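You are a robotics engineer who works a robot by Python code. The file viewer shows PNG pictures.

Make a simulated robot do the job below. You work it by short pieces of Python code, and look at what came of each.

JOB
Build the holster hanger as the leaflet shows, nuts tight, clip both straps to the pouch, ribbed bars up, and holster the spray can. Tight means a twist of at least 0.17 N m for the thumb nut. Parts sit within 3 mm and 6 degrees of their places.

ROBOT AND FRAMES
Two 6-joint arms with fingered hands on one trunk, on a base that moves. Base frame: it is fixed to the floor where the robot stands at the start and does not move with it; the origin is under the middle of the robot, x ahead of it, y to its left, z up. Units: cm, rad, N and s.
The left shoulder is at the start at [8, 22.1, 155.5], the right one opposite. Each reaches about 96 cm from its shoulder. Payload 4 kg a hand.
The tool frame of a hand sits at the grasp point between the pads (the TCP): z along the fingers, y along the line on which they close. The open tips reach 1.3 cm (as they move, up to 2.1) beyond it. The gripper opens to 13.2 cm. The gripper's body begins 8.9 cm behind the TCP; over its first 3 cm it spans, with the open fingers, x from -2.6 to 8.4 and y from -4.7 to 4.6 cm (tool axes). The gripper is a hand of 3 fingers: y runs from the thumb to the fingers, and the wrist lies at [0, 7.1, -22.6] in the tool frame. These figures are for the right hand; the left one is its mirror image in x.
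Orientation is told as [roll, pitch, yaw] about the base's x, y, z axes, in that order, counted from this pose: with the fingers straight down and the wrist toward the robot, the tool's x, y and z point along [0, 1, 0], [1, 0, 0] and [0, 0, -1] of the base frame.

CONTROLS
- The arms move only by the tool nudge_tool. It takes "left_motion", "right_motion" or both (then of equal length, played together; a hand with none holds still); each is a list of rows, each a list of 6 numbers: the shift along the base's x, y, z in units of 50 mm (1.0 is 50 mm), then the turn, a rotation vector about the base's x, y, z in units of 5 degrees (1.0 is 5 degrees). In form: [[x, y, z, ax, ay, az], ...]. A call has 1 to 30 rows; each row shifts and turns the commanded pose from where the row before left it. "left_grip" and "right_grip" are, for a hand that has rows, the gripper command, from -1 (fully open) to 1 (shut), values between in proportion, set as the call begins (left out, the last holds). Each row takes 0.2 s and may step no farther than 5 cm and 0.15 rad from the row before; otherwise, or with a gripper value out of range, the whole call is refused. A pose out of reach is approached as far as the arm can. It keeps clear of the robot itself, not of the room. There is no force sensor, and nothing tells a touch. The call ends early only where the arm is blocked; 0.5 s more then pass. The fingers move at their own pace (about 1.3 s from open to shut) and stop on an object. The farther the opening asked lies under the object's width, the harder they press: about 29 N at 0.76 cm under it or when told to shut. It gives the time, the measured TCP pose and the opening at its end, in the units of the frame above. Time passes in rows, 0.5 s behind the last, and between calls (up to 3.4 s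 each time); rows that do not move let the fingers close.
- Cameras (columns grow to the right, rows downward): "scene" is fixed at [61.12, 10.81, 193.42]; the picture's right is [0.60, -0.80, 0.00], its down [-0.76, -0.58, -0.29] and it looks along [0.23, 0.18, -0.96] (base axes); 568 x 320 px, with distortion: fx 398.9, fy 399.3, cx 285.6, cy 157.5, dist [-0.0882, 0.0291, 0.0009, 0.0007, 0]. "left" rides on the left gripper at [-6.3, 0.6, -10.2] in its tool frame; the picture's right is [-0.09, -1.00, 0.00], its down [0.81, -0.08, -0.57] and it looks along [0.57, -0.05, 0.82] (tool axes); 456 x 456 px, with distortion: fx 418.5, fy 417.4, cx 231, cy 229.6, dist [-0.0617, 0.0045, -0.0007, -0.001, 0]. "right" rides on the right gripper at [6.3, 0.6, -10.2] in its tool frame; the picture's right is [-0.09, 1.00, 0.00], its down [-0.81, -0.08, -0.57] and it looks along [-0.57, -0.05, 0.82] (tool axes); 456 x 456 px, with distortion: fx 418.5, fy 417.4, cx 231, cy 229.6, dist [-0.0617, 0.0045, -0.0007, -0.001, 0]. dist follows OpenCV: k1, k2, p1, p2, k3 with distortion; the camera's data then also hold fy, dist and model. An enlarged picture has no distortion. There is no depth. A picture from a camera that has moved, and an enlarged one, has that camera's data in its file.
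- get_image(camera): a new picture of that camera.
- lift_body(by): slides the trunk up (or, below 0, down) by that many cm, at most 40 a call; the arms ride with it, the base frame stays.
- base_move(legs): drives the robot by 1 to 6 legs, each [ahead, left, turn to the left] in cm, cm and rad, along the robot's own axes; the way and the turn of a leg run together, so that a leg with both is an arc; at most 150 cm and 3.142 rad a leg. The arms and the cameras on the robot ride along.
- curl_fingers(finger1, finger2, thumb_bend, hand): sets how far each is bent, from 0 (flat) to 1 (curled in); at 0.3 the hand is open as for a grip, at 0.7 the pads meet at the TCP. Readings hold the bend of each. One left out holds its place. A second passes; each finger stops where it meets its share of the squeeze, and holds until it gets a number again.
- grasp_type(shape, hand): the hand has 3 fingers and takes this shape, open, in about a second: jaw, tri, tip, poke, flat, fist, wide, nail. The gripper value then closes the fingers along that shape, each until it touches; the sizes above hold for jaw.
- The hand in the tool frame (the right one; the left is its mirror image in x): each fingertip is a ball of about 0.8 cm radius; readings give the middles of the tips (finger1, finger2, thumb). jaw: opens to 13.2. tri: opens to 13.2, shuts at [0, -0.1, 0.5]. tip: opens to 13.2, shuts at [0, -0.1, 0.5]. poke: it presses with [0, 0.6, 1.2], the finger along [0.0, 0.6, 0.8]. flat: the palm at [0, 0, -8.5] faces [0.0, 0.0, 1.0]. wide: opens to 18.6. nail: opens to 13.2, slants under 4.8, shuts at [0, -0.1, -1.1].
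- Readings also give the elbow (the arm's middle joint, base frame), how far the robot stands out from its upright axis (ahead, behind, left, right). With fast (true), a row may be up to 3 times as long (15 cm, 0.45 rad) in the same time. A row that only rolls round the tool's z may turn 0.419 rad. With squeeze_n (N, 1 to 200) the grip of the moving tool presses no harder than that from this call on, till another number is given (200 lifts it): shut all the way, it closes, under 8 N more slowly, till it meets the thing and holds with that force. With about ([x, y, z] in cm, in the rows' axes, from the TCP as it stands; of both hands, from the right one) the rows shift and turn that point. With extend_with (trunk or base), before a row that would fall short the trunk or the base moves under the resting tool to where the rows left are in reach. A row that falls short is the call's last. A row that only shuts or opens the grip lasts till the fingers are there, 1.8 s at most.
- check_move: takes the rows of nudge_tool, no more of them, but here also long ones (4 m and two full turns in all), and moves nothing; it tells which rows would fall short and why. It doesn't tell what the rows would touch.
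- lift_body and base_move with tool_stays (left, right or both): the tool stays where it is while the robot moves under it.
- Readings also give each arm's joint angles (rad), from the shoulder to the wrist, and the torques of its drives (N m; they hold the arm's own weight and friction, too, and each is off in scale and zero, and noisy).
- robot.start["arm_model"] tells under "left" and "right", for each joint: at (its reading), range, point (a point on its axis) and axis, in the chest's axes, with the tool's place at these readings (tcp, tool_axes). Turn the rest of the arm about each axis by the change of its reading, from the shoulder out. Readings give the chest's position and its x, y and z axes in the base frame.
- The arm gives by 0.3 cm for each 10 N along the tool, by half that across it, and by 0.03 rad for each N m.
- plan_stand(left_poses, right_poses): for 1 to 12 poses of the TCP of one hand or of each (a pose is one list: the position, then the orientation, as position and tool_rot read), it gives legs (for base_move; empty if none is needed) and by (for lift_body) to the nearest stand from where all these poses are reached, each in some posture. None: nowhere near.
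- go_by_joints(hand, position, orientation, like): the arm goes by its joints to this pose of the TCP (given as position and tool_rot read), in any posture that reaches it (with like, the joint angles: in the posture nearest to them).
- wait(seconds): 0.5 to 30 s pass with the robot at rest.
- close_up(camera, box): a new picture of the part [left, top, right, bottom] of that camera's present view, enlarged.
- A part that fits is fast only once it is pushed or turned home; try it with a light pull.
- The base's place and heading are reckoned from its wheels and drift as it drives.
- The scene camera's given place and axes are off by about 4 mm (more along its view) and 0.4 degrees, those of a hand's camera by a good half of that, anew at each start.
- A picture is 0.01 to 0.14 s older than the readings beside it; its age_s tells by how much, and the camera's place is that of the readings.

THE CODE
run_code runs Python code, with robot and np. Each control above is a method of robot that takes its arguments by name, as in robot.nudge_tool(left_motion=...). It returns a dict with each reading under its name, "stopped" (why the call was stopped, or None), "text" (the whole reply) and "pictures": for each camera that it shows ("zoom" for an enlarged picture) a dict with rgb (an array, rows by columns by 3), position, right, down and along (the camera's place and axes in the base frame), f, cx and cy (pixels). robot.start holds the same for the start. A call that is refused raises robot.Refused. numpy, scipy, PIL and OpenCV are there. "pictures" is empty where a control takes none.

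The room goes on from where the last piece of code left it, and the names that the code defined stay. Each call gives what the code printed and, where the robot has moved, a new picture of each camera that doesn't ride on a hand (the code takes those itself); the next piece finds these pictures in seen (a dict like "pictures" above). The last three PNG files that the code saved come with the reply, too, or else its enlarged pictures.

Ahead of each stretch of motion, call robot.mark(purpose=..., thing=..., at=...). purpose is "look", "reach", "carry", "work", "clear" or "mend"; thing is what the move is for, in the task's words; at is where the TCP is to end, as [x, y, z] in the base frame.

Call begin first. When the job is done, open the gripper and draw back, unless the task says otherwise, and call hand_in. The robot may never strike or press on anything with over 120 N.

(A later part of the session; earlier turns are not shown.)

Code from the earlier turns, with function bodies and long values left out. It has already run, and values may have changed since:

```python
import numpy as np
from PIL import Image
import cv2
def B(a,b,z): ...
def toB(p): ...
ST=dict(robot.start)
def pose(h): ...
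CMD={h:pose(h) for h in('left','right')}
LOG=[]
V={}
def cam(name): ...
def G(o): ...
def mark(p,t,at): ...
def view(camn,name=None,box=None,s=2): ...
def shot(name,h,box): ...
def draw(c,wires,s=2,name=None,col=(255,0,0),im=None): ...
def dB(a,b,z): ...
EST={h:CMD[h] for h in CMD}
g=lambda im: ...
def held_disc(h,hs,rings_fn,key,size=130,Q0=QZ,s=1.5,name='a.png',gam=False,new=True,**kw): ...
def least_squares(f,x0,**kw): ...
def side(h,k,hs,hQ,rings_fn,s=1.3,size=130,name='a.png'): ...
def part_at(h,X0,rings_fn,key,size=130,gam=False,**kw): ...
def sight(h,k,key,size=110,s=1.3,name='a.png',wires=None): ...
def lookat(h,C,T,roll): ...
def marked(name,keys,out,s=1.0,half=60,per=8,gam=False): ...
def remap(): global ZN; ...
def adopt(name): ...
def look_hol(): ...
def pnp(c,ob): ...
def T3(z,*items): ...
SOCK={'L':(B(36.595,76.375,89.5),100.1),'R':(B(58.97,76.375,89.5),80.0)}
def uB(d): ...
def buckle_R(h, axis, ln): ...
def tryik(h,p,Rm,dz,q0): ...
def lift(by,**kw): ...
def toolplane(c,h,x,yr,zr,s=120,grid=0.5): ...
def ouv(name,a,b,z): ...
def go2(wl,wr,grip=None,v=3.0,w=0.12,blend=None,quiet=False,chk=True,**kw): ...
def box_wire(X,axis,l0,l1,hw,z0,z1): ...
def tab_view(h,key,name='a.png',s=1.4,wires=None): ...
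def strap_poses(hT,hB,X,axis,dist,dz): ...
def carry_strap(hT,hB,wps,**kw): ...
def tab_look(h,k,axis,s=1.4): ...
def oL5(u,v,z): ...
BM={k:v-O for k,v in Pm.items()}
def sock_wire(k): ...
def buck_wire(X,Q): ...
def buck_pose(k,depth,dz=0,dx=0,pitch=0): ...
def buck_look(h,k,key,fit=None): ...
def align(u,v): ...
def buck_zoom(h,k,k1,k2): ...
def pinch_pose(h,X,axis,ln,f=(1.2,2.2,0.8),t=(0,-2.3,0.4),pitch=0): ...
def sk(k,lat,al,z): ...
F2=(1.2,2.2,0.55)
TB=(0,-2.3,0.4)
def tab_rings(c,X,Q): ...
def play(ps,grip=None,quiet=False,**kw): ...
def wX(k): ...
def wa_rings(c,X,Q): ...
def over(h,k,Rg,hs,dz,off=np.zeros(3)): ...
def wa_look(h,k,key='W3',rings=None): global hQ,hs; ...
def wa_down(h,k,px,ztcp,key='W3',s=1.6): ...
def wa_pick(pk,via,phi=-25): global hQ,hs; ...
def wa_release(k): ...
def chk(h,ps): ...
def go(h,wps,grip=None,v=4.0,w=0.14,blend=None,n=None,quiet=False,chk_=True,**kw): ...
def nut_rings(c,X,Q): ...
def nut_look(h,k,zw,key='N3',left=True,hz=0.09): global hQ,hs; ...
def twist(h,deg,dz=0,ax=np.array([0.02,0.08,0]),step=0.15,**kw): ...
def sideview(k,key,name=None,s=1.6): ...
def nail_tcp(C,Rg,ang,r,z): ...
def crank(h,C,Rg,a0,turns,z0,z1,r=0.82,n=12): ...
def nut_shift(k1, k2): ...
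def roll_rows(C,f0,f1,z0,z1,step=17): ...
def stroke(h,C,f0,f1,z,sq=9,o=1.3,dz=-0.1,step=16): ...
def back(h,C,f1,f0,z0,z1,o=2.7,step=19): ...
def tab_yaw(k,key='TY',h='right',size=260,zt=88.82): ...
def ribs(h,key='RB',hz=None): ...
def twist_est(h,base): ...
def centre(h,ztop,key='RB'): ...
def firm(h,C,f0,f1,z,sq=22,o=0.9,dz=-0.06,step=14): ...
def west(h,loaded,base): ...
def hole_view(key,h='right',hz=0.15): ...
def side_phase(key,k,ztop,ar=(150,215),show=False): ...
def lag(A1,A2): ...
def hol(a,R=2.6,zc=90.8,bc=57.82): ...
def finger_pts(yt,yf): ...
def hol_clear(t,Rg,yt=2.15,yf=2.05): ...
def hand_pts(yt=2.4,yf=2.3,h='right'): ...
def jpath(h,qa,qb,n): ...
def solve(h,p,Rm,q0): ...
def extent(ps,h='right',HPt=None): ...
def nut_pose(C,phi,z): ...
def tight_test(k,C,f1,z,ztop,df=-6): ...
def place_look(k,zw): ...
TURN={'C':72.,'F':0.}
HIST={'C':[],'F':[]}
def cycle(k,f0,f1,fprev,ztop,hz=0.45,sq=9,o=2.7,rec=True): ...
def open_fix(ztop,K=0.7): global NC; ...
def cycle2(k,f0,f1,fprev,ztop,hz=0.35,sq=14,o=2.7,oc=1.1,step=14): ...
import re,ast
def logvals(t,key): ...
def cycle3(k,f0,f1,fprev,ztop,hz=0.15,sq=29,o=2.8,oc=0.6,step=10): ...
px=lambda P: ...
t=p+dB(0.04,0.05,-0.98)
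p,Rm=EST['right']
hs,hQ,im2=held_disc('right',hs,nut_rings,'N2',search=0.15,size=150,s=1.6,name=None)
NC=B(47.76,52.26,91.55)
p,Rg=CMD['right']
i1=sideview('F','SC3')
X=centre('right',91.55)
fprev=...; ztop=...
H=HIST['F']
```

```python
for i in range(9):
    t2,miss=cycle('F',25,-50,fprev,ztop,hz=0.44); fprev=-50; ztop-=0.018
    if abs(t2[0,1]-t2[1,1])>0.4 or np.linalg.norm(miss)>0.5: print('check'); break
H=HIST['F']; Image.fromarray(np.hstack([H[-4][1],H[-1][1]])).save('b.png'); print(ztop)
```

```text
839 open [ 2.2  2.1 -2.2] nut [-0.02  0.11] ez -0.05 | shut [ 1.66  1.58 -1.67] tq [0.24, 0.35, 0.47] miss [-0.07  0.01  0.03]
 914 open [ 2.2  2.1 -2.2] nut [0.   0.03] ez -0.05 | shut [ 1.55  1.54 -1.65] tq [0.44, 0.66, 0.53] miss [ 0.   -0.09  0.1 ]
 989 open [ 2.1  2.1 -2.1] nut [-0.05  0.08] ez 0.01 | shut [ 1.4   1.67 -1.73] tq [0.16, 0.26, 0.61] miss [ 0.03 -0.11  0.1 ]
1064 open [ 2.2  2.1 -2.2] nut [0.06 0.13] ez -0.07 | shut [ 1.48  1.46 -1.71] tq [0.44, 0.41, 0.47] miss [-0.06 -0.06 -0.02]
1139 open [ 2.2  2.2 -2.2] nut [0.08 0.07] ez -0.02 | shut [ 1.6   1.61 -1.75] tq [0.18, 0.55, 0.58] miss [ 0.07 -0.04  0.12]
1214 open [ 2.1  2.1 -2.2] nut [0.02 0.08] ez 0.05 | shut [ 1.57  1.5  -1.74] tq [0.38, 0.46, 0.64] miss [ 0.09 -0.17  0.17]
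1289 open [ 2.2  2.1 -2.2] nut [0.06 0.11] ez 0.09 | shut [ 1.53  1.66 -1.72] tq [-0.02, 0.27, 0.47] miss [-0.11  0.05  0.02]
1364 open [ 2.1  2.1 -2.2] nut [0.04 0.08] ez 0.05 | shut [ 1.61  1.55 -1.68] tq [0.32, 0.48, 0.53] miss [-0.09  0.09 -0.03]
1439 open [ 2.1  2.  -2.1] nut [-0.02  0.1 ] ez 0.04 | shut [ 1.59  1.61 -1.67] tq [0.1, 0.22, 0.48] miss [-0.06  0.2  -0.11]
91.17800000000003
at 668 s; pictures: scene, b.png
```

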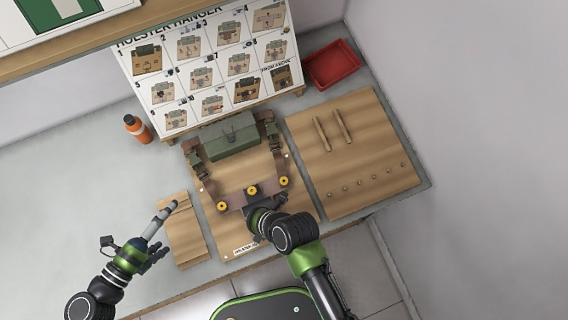

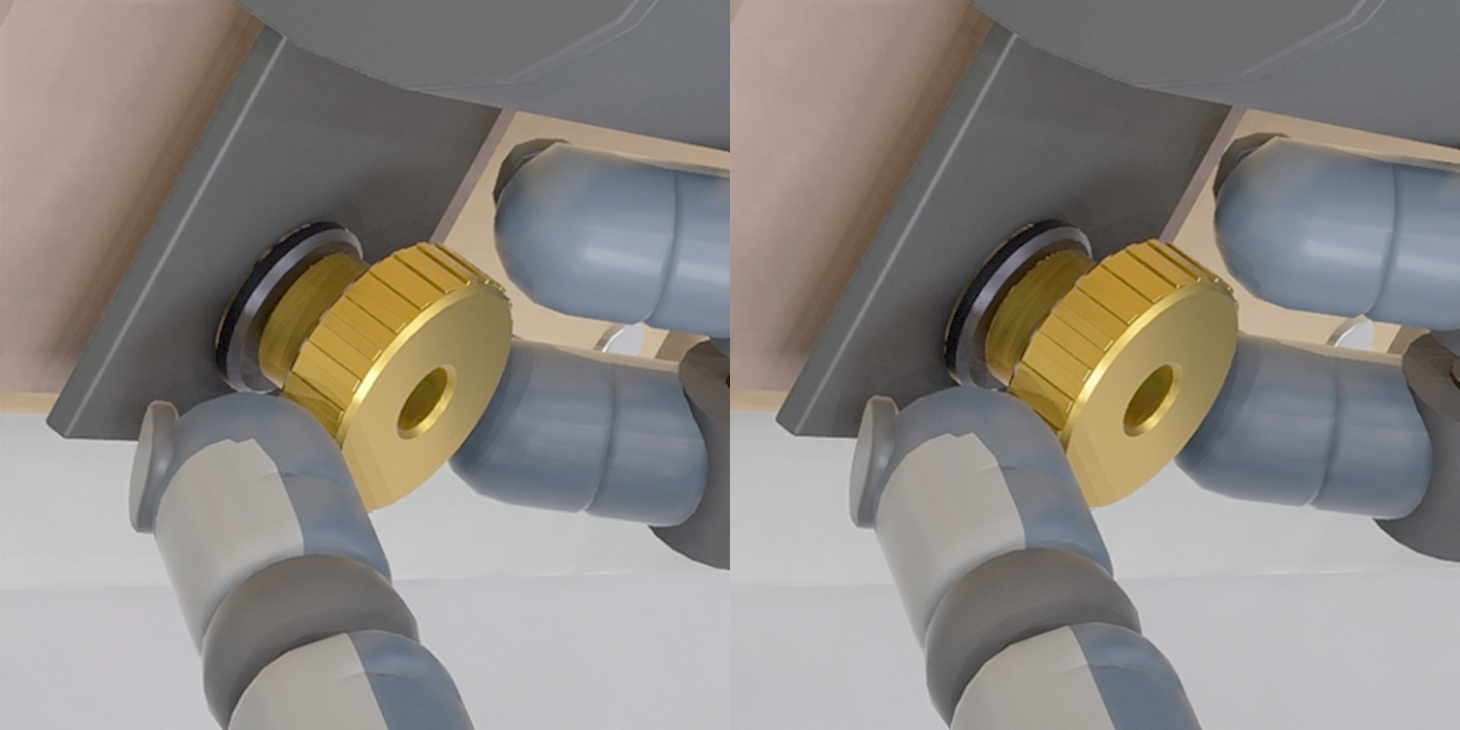

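```python
T=[]
for t in LOG[-36:]:
    op=float(re.search(r'right_opening: ([\d.]+)',t).group(1))
    if op<2.1: T.append(logvals(t,'right_joint torques'))
baseF=np.mean(T[:-3],0); print(len(T),baseF.round(2))
for i in range(4):
    t2,miss=cycle2('F',23,-47,fprev,ztop); fprev=-47; ztop-=0.008; print('   twist',west('right',ST['right_joint torques'],baseF))
    if abs(t2[0,1]-t2[1,1])>0.4 or np.linalg.norm(miss)>0.4: print('check'); break
H=HIST['F']; Image.fromarray(np.hstack([H[-1][1],sideview('F','SX')])).save('b.png')
```

```text
18 [-1.72  4.9   0.24  9.76  0.32  0.51  0.49]
1509 open [ 2.1  2.2 -2.2] nut [0.02 0.06 0.21] last shift nan (nan) | shut [ 1.4   1.43 -1.81] [0.3  0.34 0.47] tq [-0.07, 0.27, 0.51] miss [-0.07 -0.06 -0.11]
   twist [ 0.74  2.2  -1.18 -0.04 -0.04  0.04]
1579 open [ 2.1  2.1 -2.2] nut [0.13 0.11 0.27] last shift 2.5 (10) | shut [ 1.58  1.38 -1.72] [0.51 0.44 0.22] tq [-0.4, 0.69, 0.35] miss [-0.17  0.01  0.04]
   twist [ 2.54  2.28 -0.94 -0.01 -0.    0.1 ]
1649 open [ 2.1  2.2 -2.2] nut [ 0.02 -0.01  0.25] last shift 4.3 (10) | shut [ 1.41  1.53 -1.68] [0.58 0.59 0.28] tq [0.22, 0.32, 0.6] miss [0.05 0.08 0.01]
   twist [-0.3   1.59 -0.28  0.02 -0.01  0.12]
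1719 open [ 2.2  2.1 -2.3] nut [-0.01  0.07  0.32] last shift 8.2 (10) | shut [ 1.41  1.48 -1.71] [0.52 0.48 0.23] tq [0.57, -0.03, 0.82] miss [0.06 0.06 0.04]
   twist [-2.54  0.8   1.67  0.01 -0.    0.13]
at 684 s; pictures: scene, b.png
```

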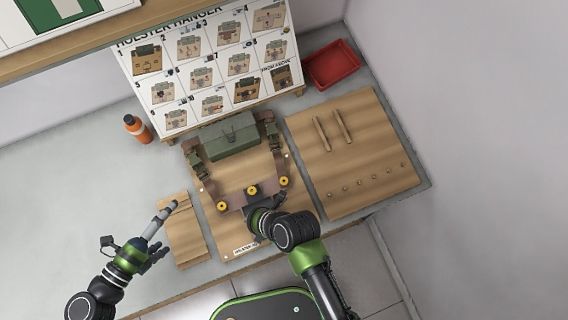

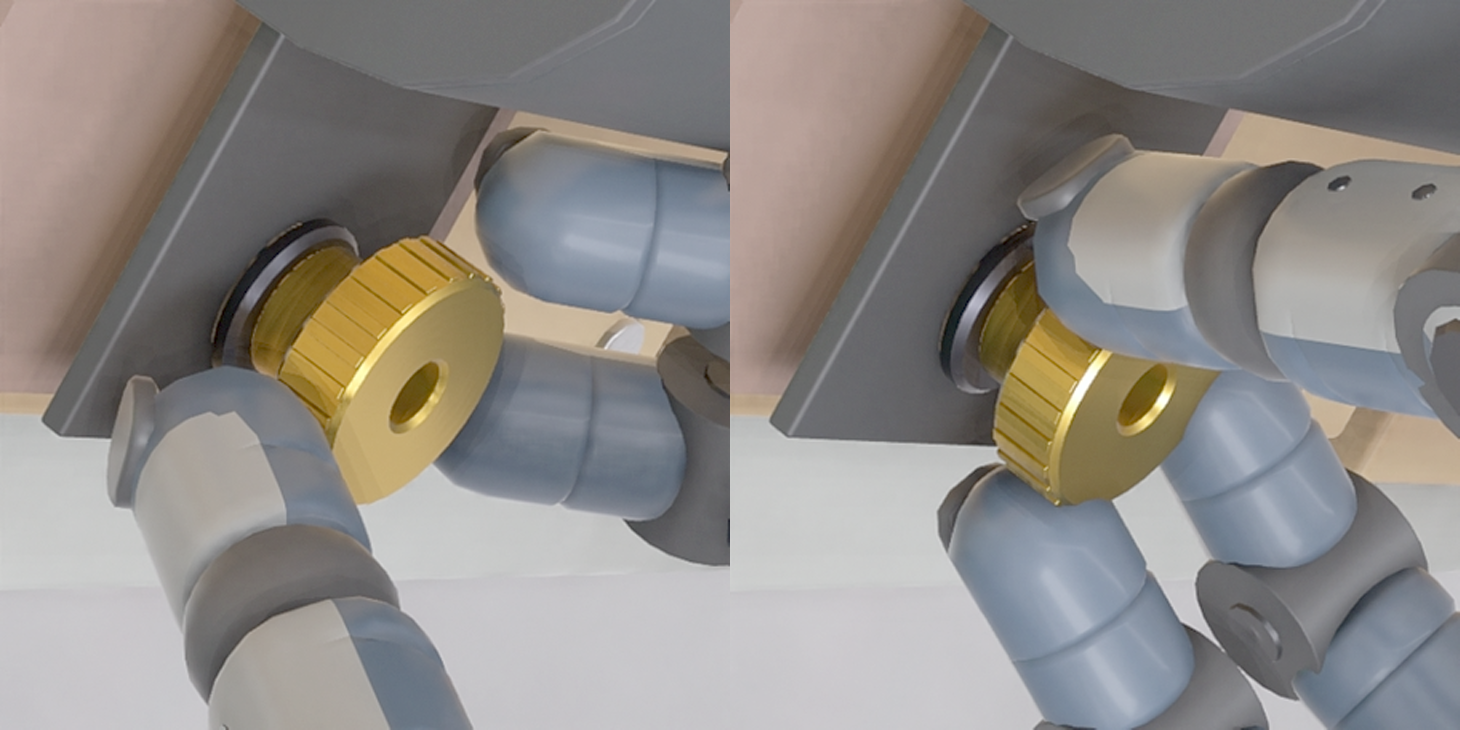

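```python
def cycle3(k,f0,f1,fprev,ztop,hz=0.15,sq=29,o=2.8,oc=0.6,step=10):
    zz=ztop+hz; t0=ST['time_s']
    play({'right':[CMD['right']]+roll_rows(NC,fprev,f0,CMD['right'][0][2],zz,20)},{'right':G(o)},quiet=True,fast=True)
    tips=np.array(ST['right_fingertips'])[:,1]; dt=ST['time_s']-t0
    X,e=open_fix(ztop); r=ribs('right','RB',hz)
    HIST[k].append((TURN[k],sideview(k,'SX'),V['RB']['rgb'].copy()))
    print('open',tips.round(1),'dt %.1f'%dt,'nut',r)
    play({'right':[nut_pose(NC,f0,zz)]*2+roll_rows(NC,f0,f1,zz,zz-0.03,step)},{'right':G(oc)},quiet=True,fast=True,squeeze_n=sq); TURN[k]+=f0-f1
    return tight_test(k,NC,f1,CMD['right'][0][2],ztop)
ztop=91.17
tl=cycle3('F',18,-38,fprev,ztop); fprev=-44; print(west('right',tl,baseF))
```

```text
open [ 2.1  2.2 -2.3] dt 2.3 nut (4.2, 0.37, array([0.1 , 0.12, 0.12]))
side lag (5.0, np.float64(0.5)) slip in hand 0.9 [-0.03  0.12  0.06] 
 [-1.14, 5.77, 0.38, 9.25, 0.0, 0.36, 0.78] [-1.1, 4.85, -0.15, 10.18, 0.16, 0.39, 0.74] [[1.17, 1.38, 0.48], [-1.24, 1.41, 0.43], [0.03, -1.59, 0.3]] miss [0.057 0.055 0.04 ]
[ 0.01  2.01 -1.76 -0.04 -0.03  0.28]
at 689 s; pictures: scene, b.png, a.png
```

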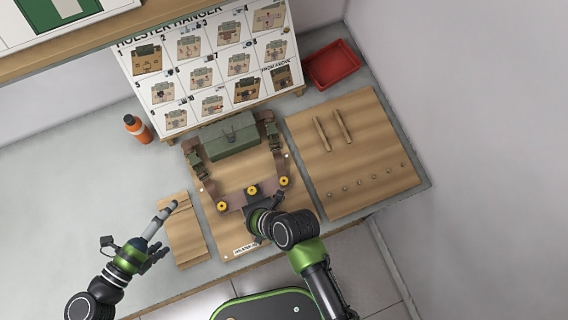

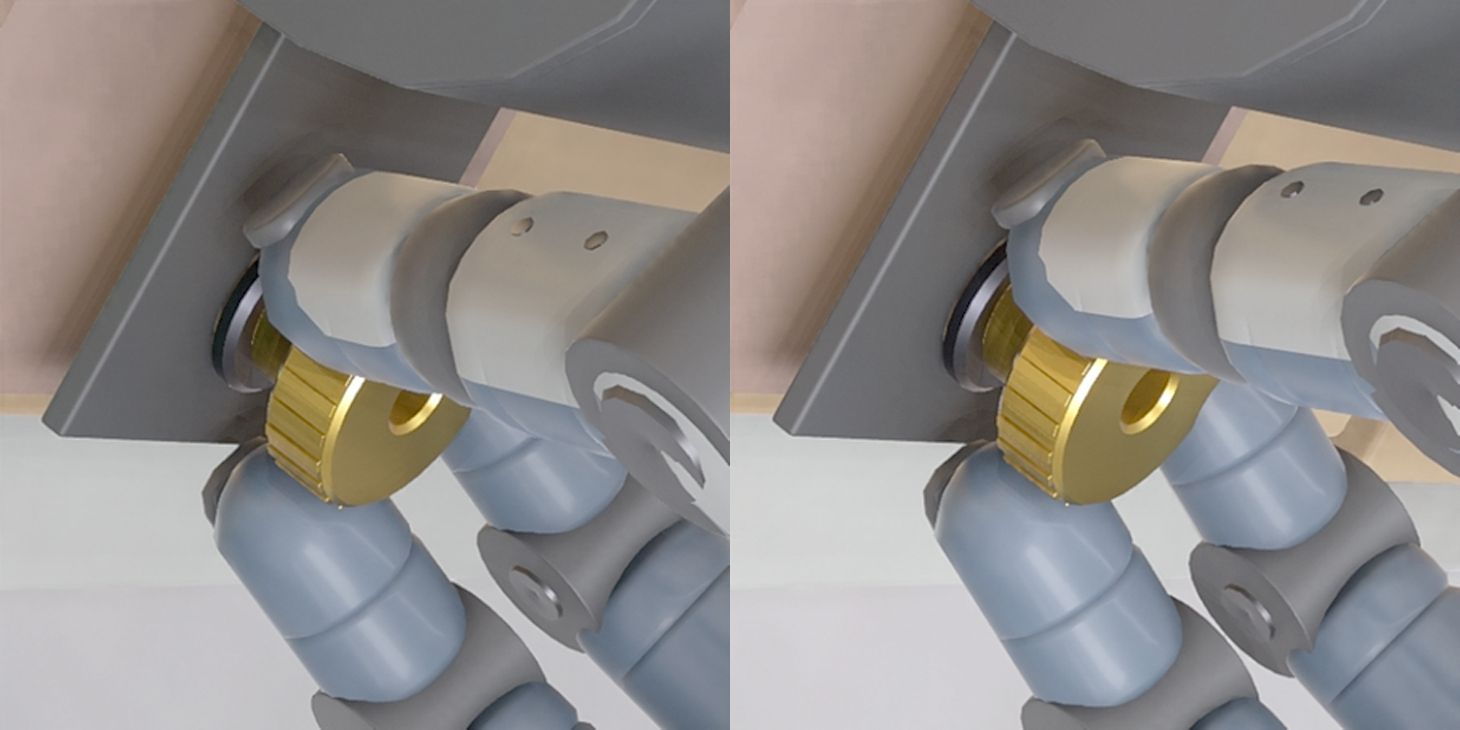

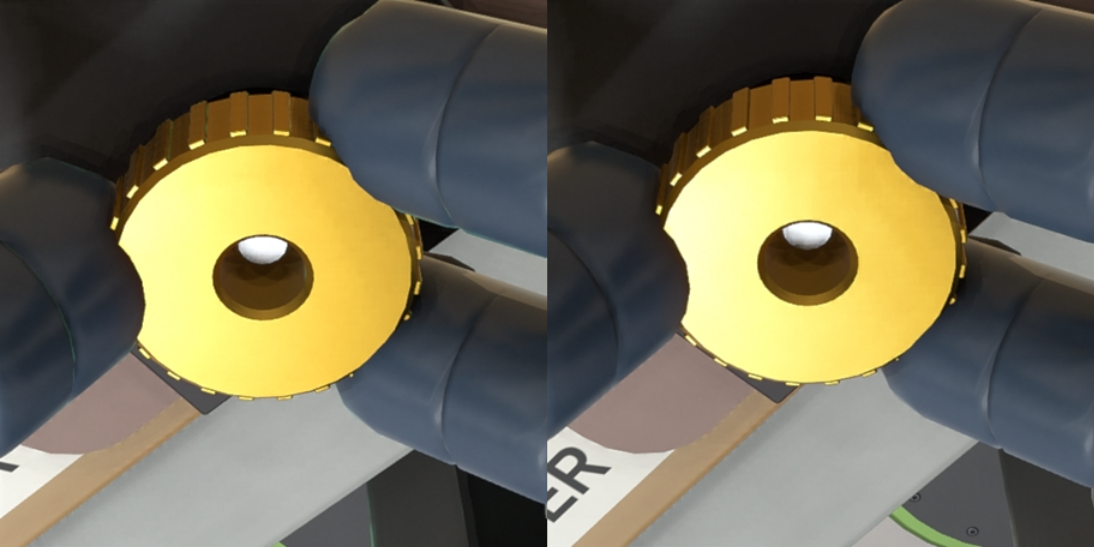

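```python
tl=cycle3('F',18,-38,fprev,ztop); fprev=-44; print(west('right',tl,baseF))
```

```text
open [ 2.3  2.2 -2.3] dt 2.5 nut (-5.4, 0.27, array([0.02, 0.1 , 0.1 ]))
side lag (4.75, np.float64(0.63)) slip in hand 0.5 [-0.02  0.19 -0.06] 
 [-1.26, 3.14, 0.24, 8.5, 0.36, -0.27, 1.01] [-1.57, 2.59, 0.08, 8.39, 0.24, -0.4, 0.92] [[1.15, 1.39, 0.37], [-1.23, 1.44, 0.42], [-0.01, -1.47, 0.15]] miss [-0.041  0.182 -0.02 ]
[-2.78  3.16 -0.55 -0.02 -0.03  0.23]
at 695 s; pictures: scene, b.png, a.png
```

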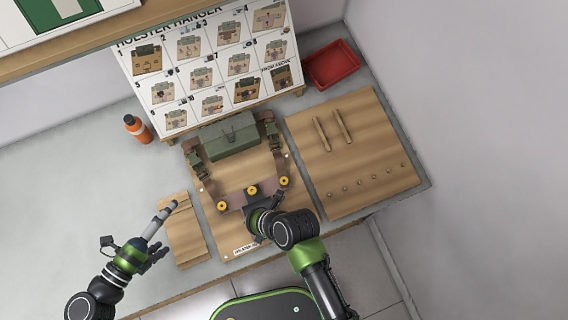

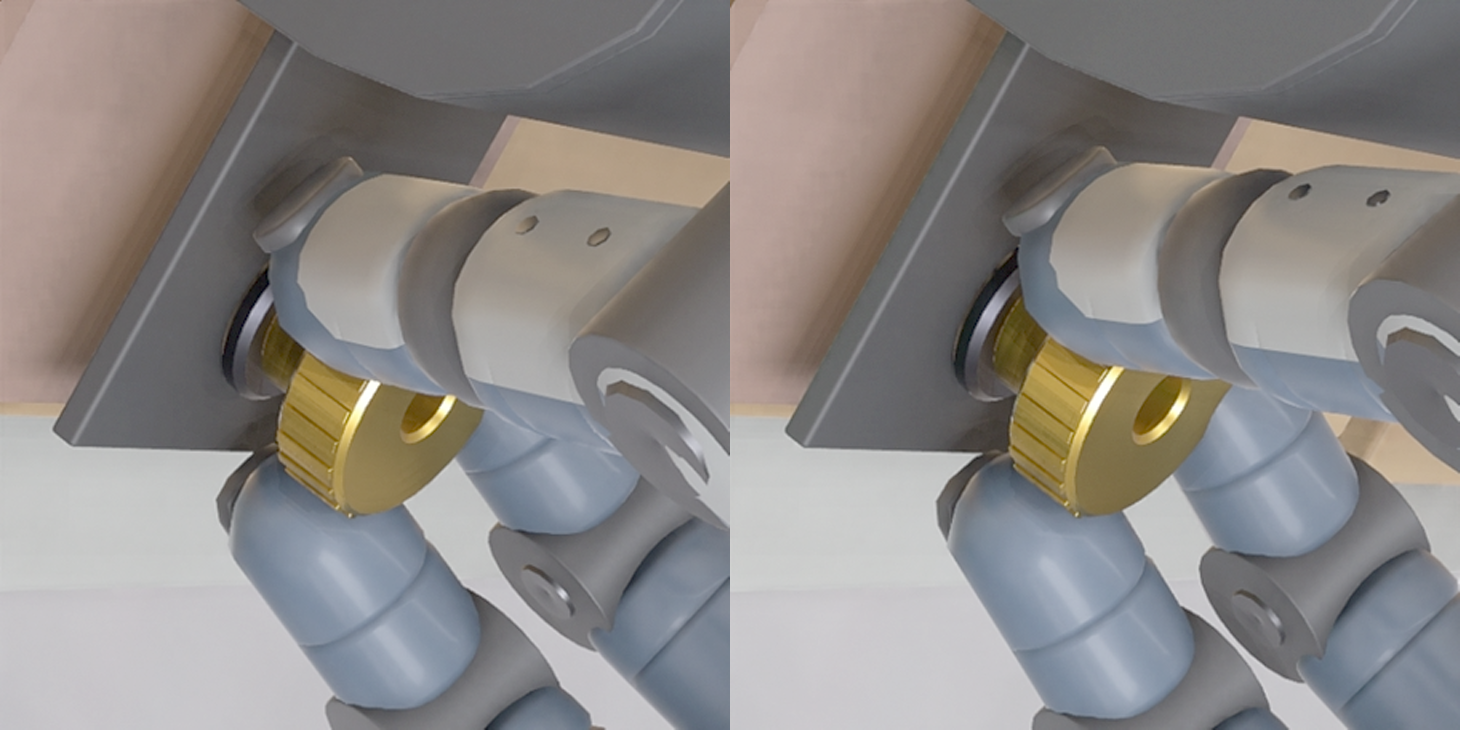

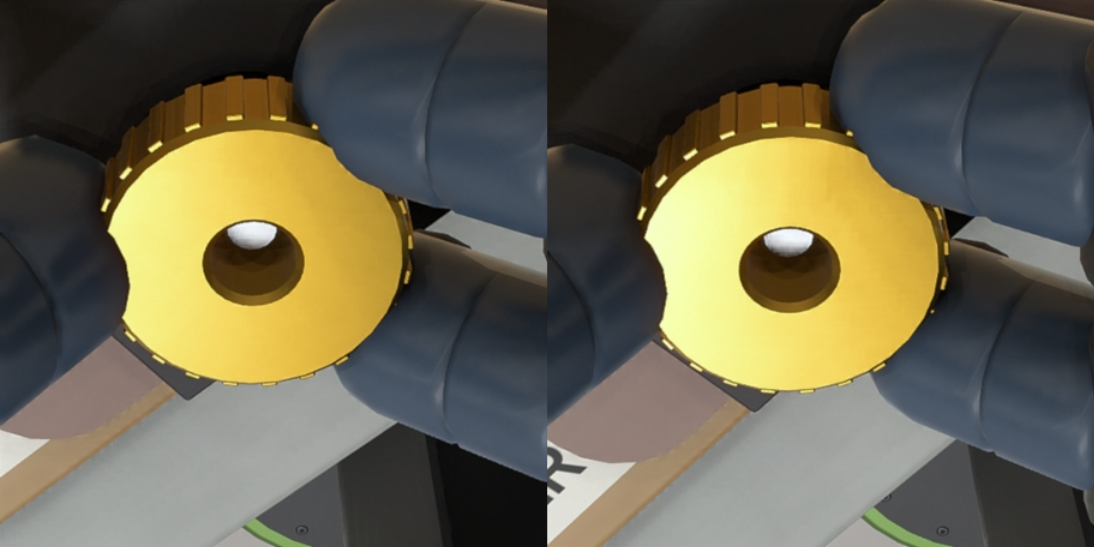

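```python
tl=cycle3('F',18,-38,fprev,ztop,hz=0.1); fprev=-44; print(west('right',tl,baseF))
```

```text
open [ 1.9  2.  -1.9] dt 2.3 nut (-4.2, 0.11, array([0.06, 0.11, 0.09]))
side lag (7.5, np.float64(0.57)) slip in hand 6.2 [ 0.38  0.02 -0.05] 
 [-0.45, 6.78, 0.41, 9.9, -0.34, 1.02, 0.28] [1.58, 7.51, 0.22, 10.69, -1.13, 1.8, -0.09] [[1.19, 1.61, 0.41], [-1.22, 0.86, 0.31], [0.0, -1.71, 0.08]] miss [-0.065 -0.257  0.05 ]
[ 5.75  1.1   0.64 -0.01 -0.02  0.15]
at 700 s; pictures: scene, b.png, a.png
```

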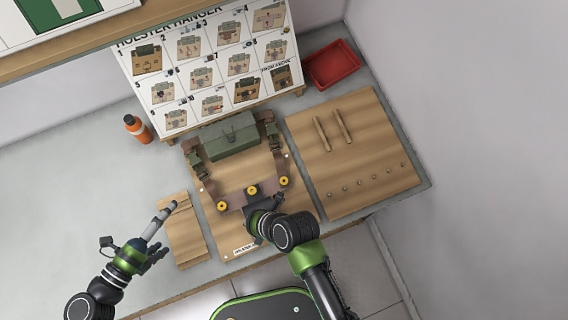

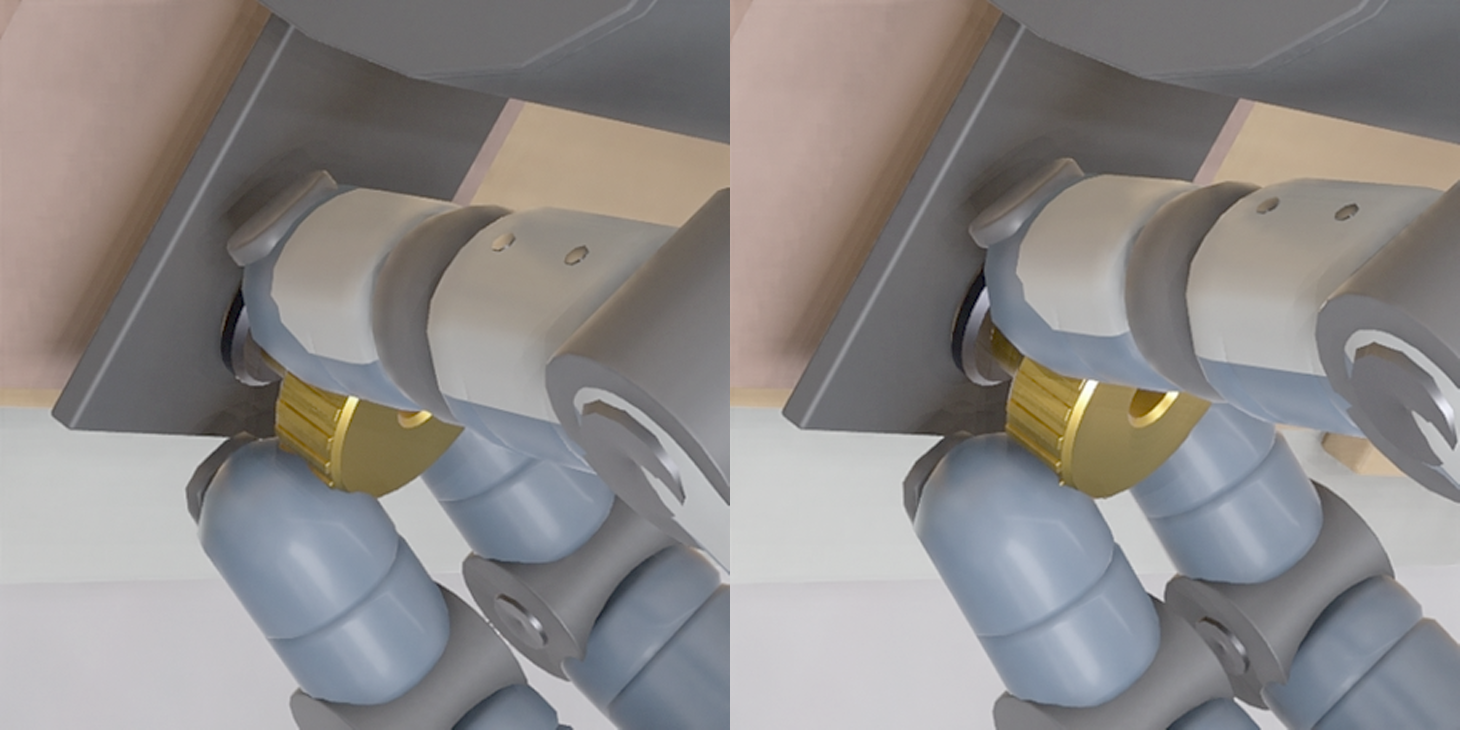

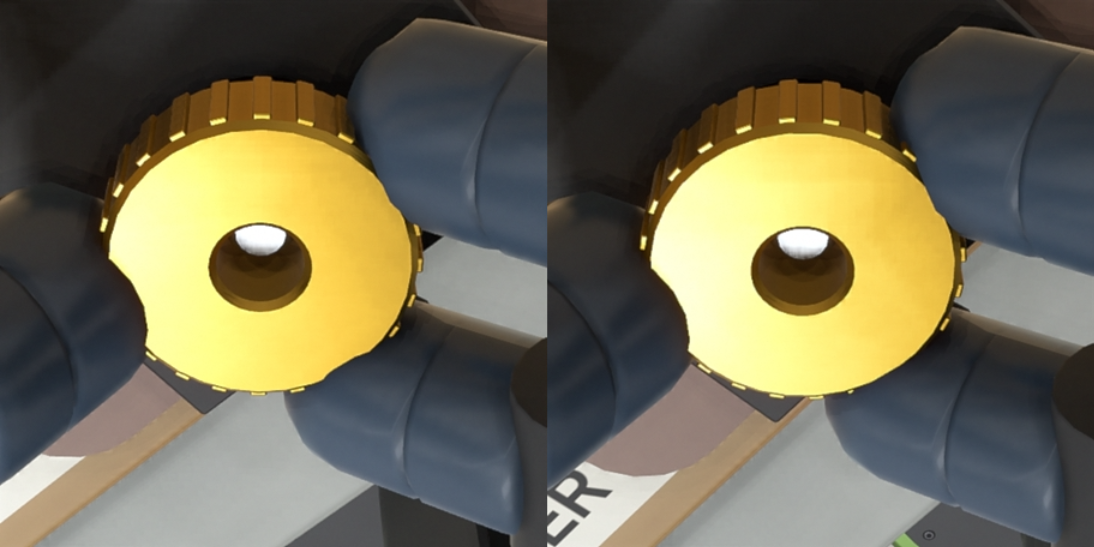

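```python
H=HIST['F']
Image.fromarray(np.hstack([h_[1][180:560,180:560] for h_ in H[-3:]]+[sideview('F','SX')[180:560,180:560]])).save('b.png')
Image.fromarray(g(np.hstack([h_[2] for h_ in H[-3:]]))).save('a.png')
for t in LOG[-9:]:
    print(re.search(r'right_fingertips: (.*)\n',t).group(1),re.search(r'right_tool_rot: (.*)\n',t).group(1),re.search(r'right_joint torques: (.*)\n',t).group(1))
```

```text
[[1.18, 2.08, 0.51], [-1.3, 2.22, 0.58], [-0.05, -2.3, 0.43]] [-0.001, 0.001, -0.183] [-1.94, 8.68, 0.7, 7.89, 0.57, -0.09, 0.31]
[[1.17, 1.38, 0.48], [-1.24, 1.41, 0.43], [0.03, -1.59, 0.3]] [0.0, -0.002, -1.159] [-1.14, 5.77, 0.38, 9.25, 0.0, 0.36, 0.78]
[[1.17, 1.38, 0.48], [-1.24, 1.41, 0.43], [0.03, -1.59, 0.3]] [-0.002, -0.003, -1.26] [-1.1, 4.85, -0.15, 10.18, 0.16, 0.39, 0.74]
[[1.11, 2.27, 0.55], [-1.2, 2.16, 0.54], [0.06, -2.32, 0.5]] [0.001, -0.002, -0.184] [-1.99, 8.15, 0.24, 8.22, 0.57, -0.15, 0.51]
[[1.15, 1.39, 0.37], [-1.23, 1.44, 0.42], [-0.01, -1.47, 0.15]] [-0.004, -0.003, -1.147] [-1.26, 3.14, 0.24, 8.5, 0.36, -0.27, 1.01]
[[1.15, 1.39, 0.37], [-1.23, 1.44, 0.42], [-0.01, -1.47, 0.15]] [-0.004, -0.003, -1.257] [-1.57, 2.59, 0.08, 8.39, 0.24, -0.4, 0.92]
[[1.14, 1.89, 0.35], [-1.2, 2.0, 0.34], [-0.04, -1.94, 0.16]] [0.001, -0.002, -0.185] [-1.54, 8.48, 0.88, 8.79, 0.35, 0.01, 0.6]
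[[1.15, 1.52, 0.44], [-1.22, 0.86, 0.31], [0.0, -1.71, 0.08]] [0.0, -0.003, -1.157] [-0.45, 6.78, 0.41, 9.9, -0.34, 1.02, 0.28]
[[1.19, 1.61, 0.41], [-1.22, 0.86, 0.31], [0.0, -1.71, 0.08]] [-0.004, -0.002, -1.264] [1.58, 7.51, 0.22, 10.69, -1.13, 1.8, -0.09]
at 700 s; pictures: b.png, a.png
```

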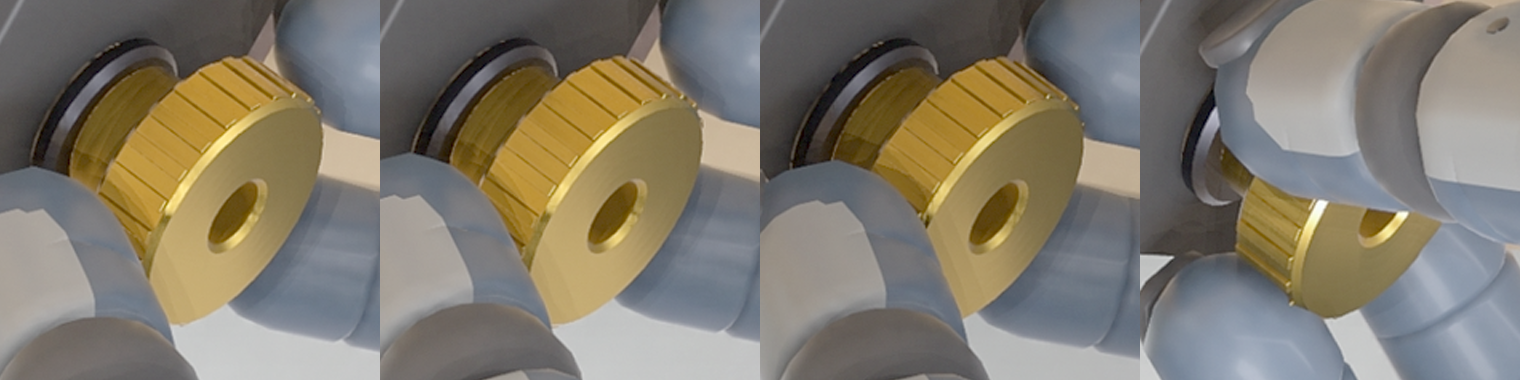

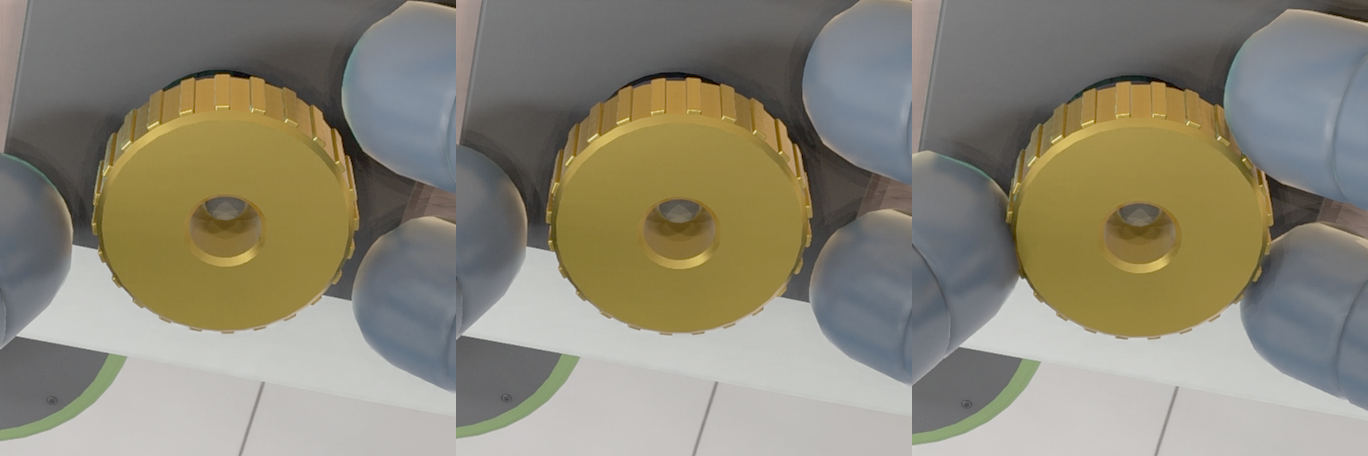

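```python
print(BM if not isinstance(BM,dict) else {k:np.round(v,2).tolist() for k,v in BM.items()}); print(F2,TB,SOCK)
v=view('left'); Image.fromarray(cv2.resize(g(v['rgb']),None,fx=2,fy=2,interpolation=cv2.INTER_CUBIC)).save('a.png')
print([k for k in V])
```

```text
{'ptL': [-1.04, 3.18, 0.3], 'ptR': [1.05, 3.18, 0.3], 'shL': [-1.56, 1.41, 0.3], 'shR': [1.56, 1.41, 0.3], 'rtL': [-1.32, -0.0, 0.3], 'rtR': [1.32, 0.0, 0.3], 'reL': [-0.23, 2.58, 0.3], 'reR': [0.23, 2.58, 0.3], 'wiL': [-1.37, -0.26, 0.41], 'wiR': [1.35, -0.26, 0.41], 'baL': [-1.66, -2.14, 0.17], 'baR': [1.64, -2.14, 0.17], 'sbL': [-1.56, 1.41, -0.26], 'sbR': [1.56, 1.41, -0.26], 'fL': [-1.65, 0.0, 0.4], 'fR': [1.65, 0.0, 0.4]}
(1.2, 2.2, 0.55) (0, -2.3, 0.4) {'L': (array([68.975, 49.14 , 89.5  ]), 100.1), 'R': (array([88.558, 38.316, 89.5  ]), 80.0)}
['L1', 'R1', 'S1', 'S2', 'REF', 'R2', 'tmp', 'H1', 'H1L', 'H2', 'H2L', 'H3', 'H3L', 'H4', 'H4L', 'H5', 'H6', 'H7', 'H8', 'H8L', 'H9', 'H10', 'H11', 'H12', 'H13', 'H13L', 'H14', 'H14L', 'H15', 'H16', 'H17', 'H18', 'H19', 'H19L', 'H20', 'H20L', 'H21', 'H22', 'H23', 'H24', 'H24L', 'H25', 'H25L', 'H26', 'H26L', 'Ls', 'tL0', 'tL1', 'tL2', 'tL3', 'tS0', 'tS1', 'tS2', 'tS3', 'rr', 'pA0', 'pA1', 'pA2', 'Rp', 'pL0', 'pL1', 'pL2', 'pR0', 'pL3', 'pS0', 'pS1', 'pS2', 'pS3', 'tmp2', 'H30', 'H31', 'H32', 'H33', 'H34', 'H35', 'L2', 'R3', 'S3', 'pB0', 'pB1', 'pB2', 'hL0', 'hL1', 'hS0', 'hS1', 'hR0', 'hR1', 'L0', 'N1', 'R5', 'L5', 'L6', 'R6', 'R7', 'R7o', 'L7', 'R8', 'R8o', 'R9', 'Tright', 'Tleft', 'BK1', 'BK2', 'BK3', 'BK4', 'BK5', 'BK6', 'BK7', 'BK8', 'BK9', 'BK10', 'L8', 'L9', 'R10', 'R11', 'L10', 'pR1', 'pR2', 'W1', 'W2', 'W3', 'W4', 'N2', 'N3', 'N4', 'N5', 'SV1', 'SV2', 'SV3', 'N6', 'SV4', 'SV5', 'SV6', 'N7', 'SV7', 'SV10', 'SV11', 'SV12', 'TY', 'RB', 'SV13', 'RB0', 'SV14',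 'RB1', 'SV15', 'HL', 'SL1', 'SL2', 'SL3', 'SL4', 'SL5', 'SV0', 'SL6', 'SL7', 'SL8', 'SC1', 'SC2', 'SC3', 'SC4', 'SX', 'SC8']
at 700 s; pictures: a.png
```

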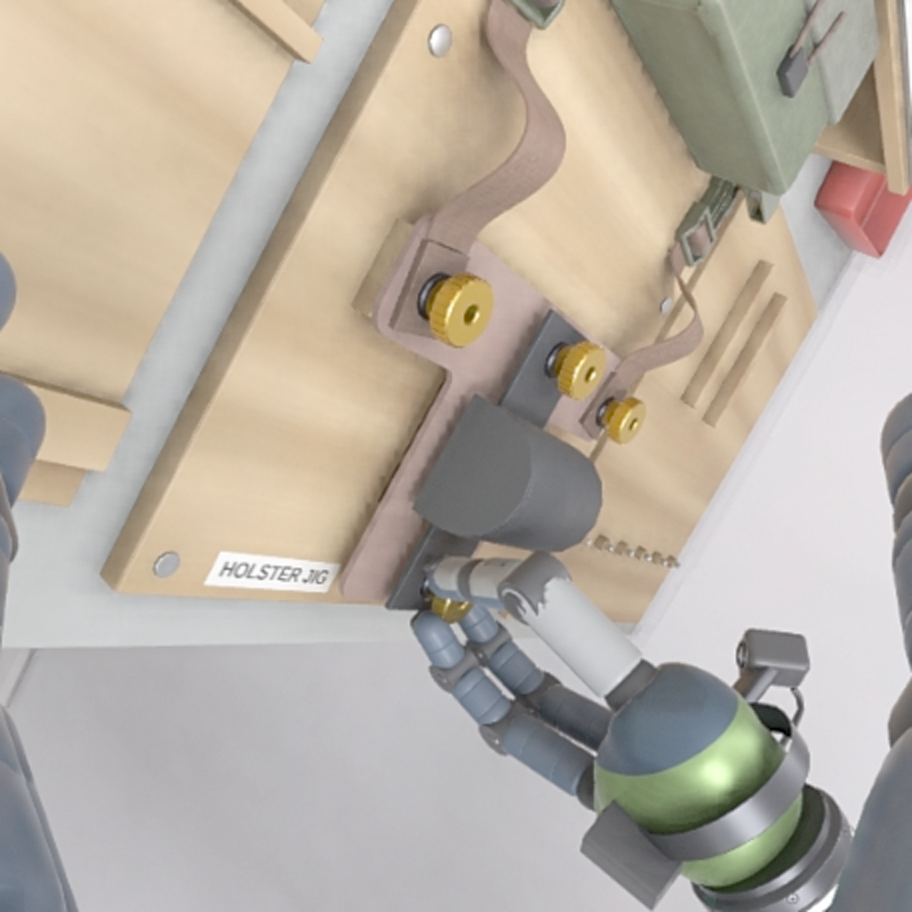

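```python
shot('BR0','left',[325,75,405,155]); Image.fromarray(cv2.resize(g(V['BR0']['rgb']),None,fx=2,fy=2,interpolation=cv2.INTER_CUBIC)).save('a.png')
ims=[cv2.resize(g(V[k]['rgb']),(456,456)) for k in ['BK1','BK2','BK3','BK4','BK5','BK6','BK7','BK8','BK9','BK10']]
Image.fromarray(np.vstack([np.hstack(ims[:3]),np.hstack(ims[3:6])])).save('b.png'); Image.fromarray(np.vstack([np.hstack(ims[6:8]),np.hstack(ims[8:10])])).save('c.png')
```

```text
at 700 s; pictures: a.png, b.png, c.png
```

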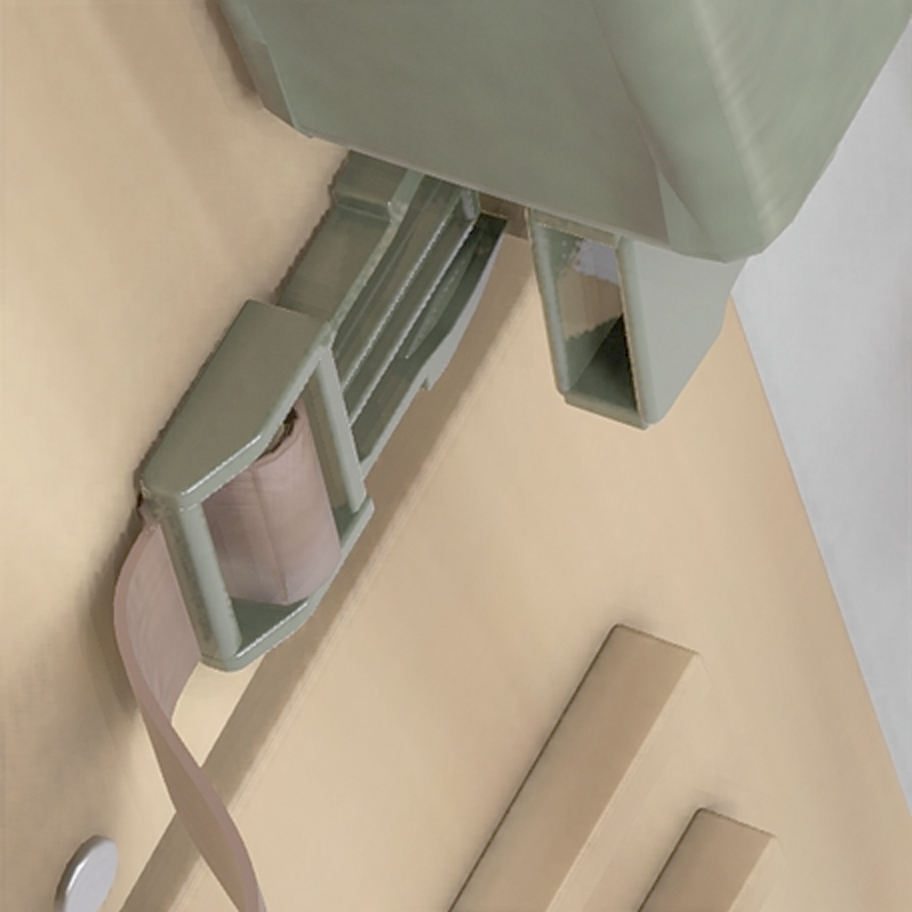

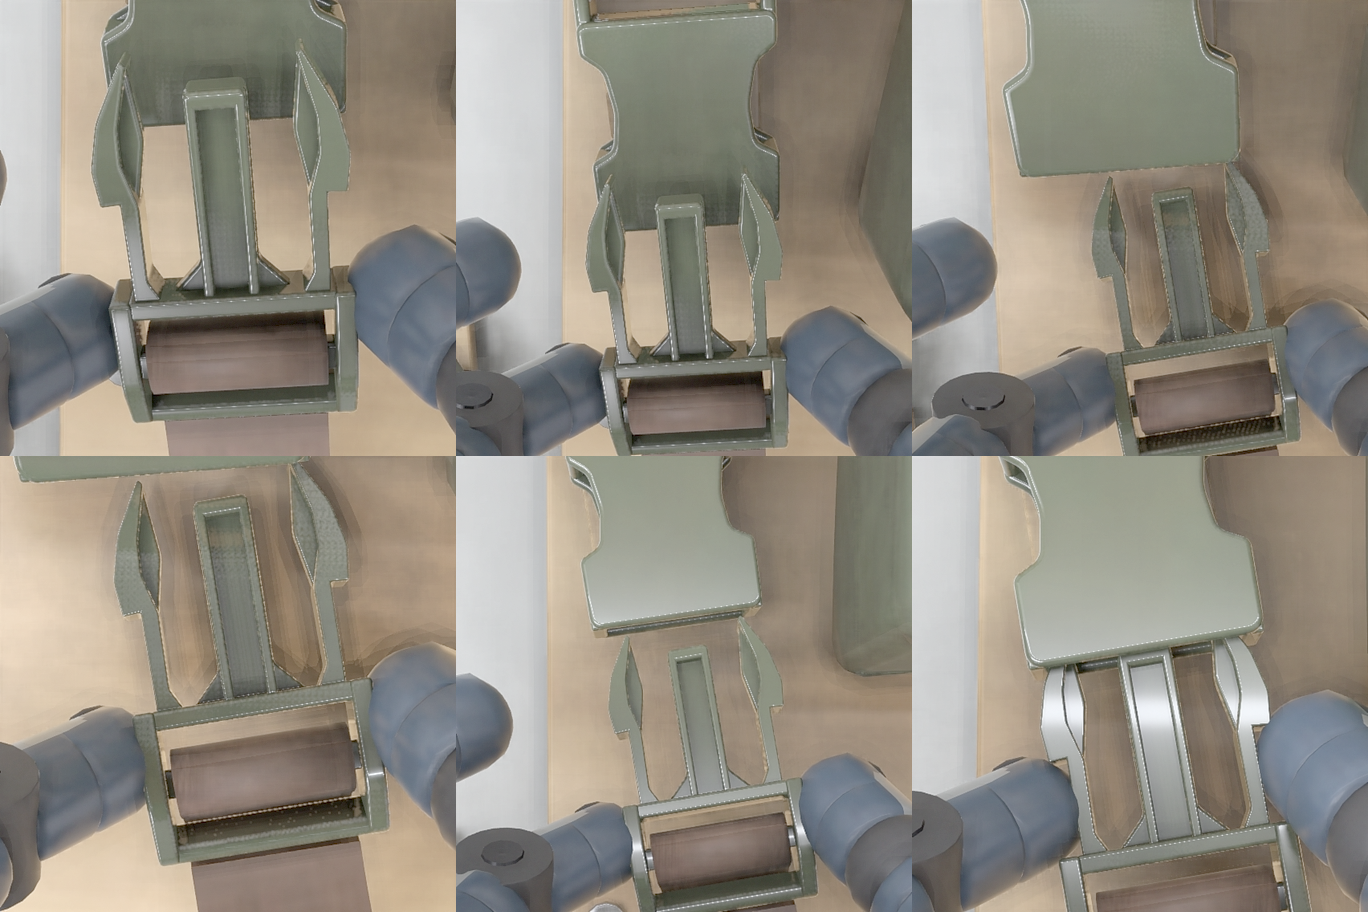

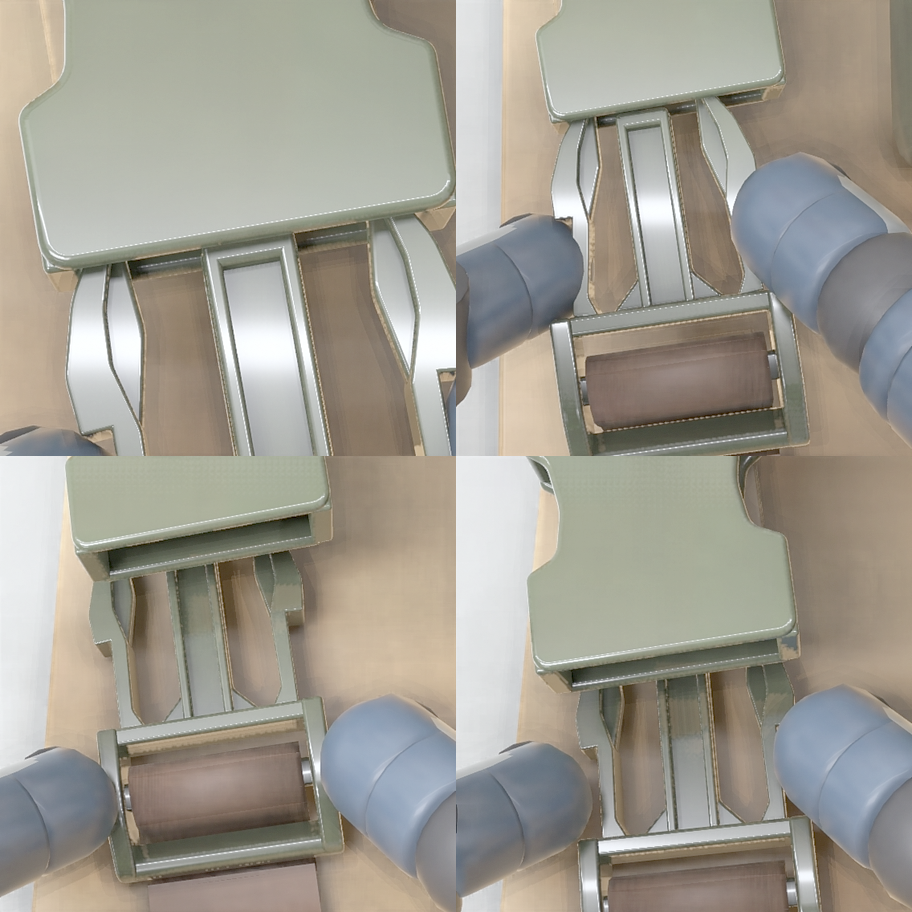

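```python
def pouch_wire(a0=40.1,a1=55.5,b0=75.8,b1=84,z0=87.15,z1=92.1):
    P=lambda z:np.array([B(a0,b0,z),B(a1,b0,z),B(a1,b1,z),B(a0,b1,z),B(a0,b0,z)])
    return [P(z0),P(z1)]+[np.array([B(a,b0,z0),B(a,b0,z1)]) for a in(a0,a1)]
ims=[]
for k in ['BK5','BK10']:
    c=cam(k); c['rgb']=g(c['rgb']); ims.append(draw(c,pouch_wire()+sock_wire('L'),s=1.5))
Image.fromarray(np.hstack(ims)).save('a.png')
for k in ['L8','L9','R10','R11','L10','L7','R8','R9','L0']: print(k,toB(cam(k)['position']).round(1),toB(cam(k)['along']).round(2))
```

```text
L8 [ 28.6  60.9 102.8] [ 0.05 -0.58 -0.82]
L9 [28.8 60.9 99. ] [ 0.05 -0.57 -0.82]
R10 [30.5 74.3 99.9] [-0.06 -0.57 -0.82]
R11 [59.9 78.6 99.2] [-0.14 -0.56 -0.82]
L10 [ 56.6  67.6 101.8] [-0.05 -0.58 -0.82]
L7 [24.6 74.9 98.4] [-0.04 -0.57 -0.82]
R8 [25.  60.8 99.2] [-0.06 -0.57 -0.82]
R9 [ 38.8  69.3 102.5] [ 0.04 -0.58 -0.82]
L0 [ 52.6  46.7 118.6] [ 0.02  0.67 -0.74]
at 700 s; pictures: a.png
```

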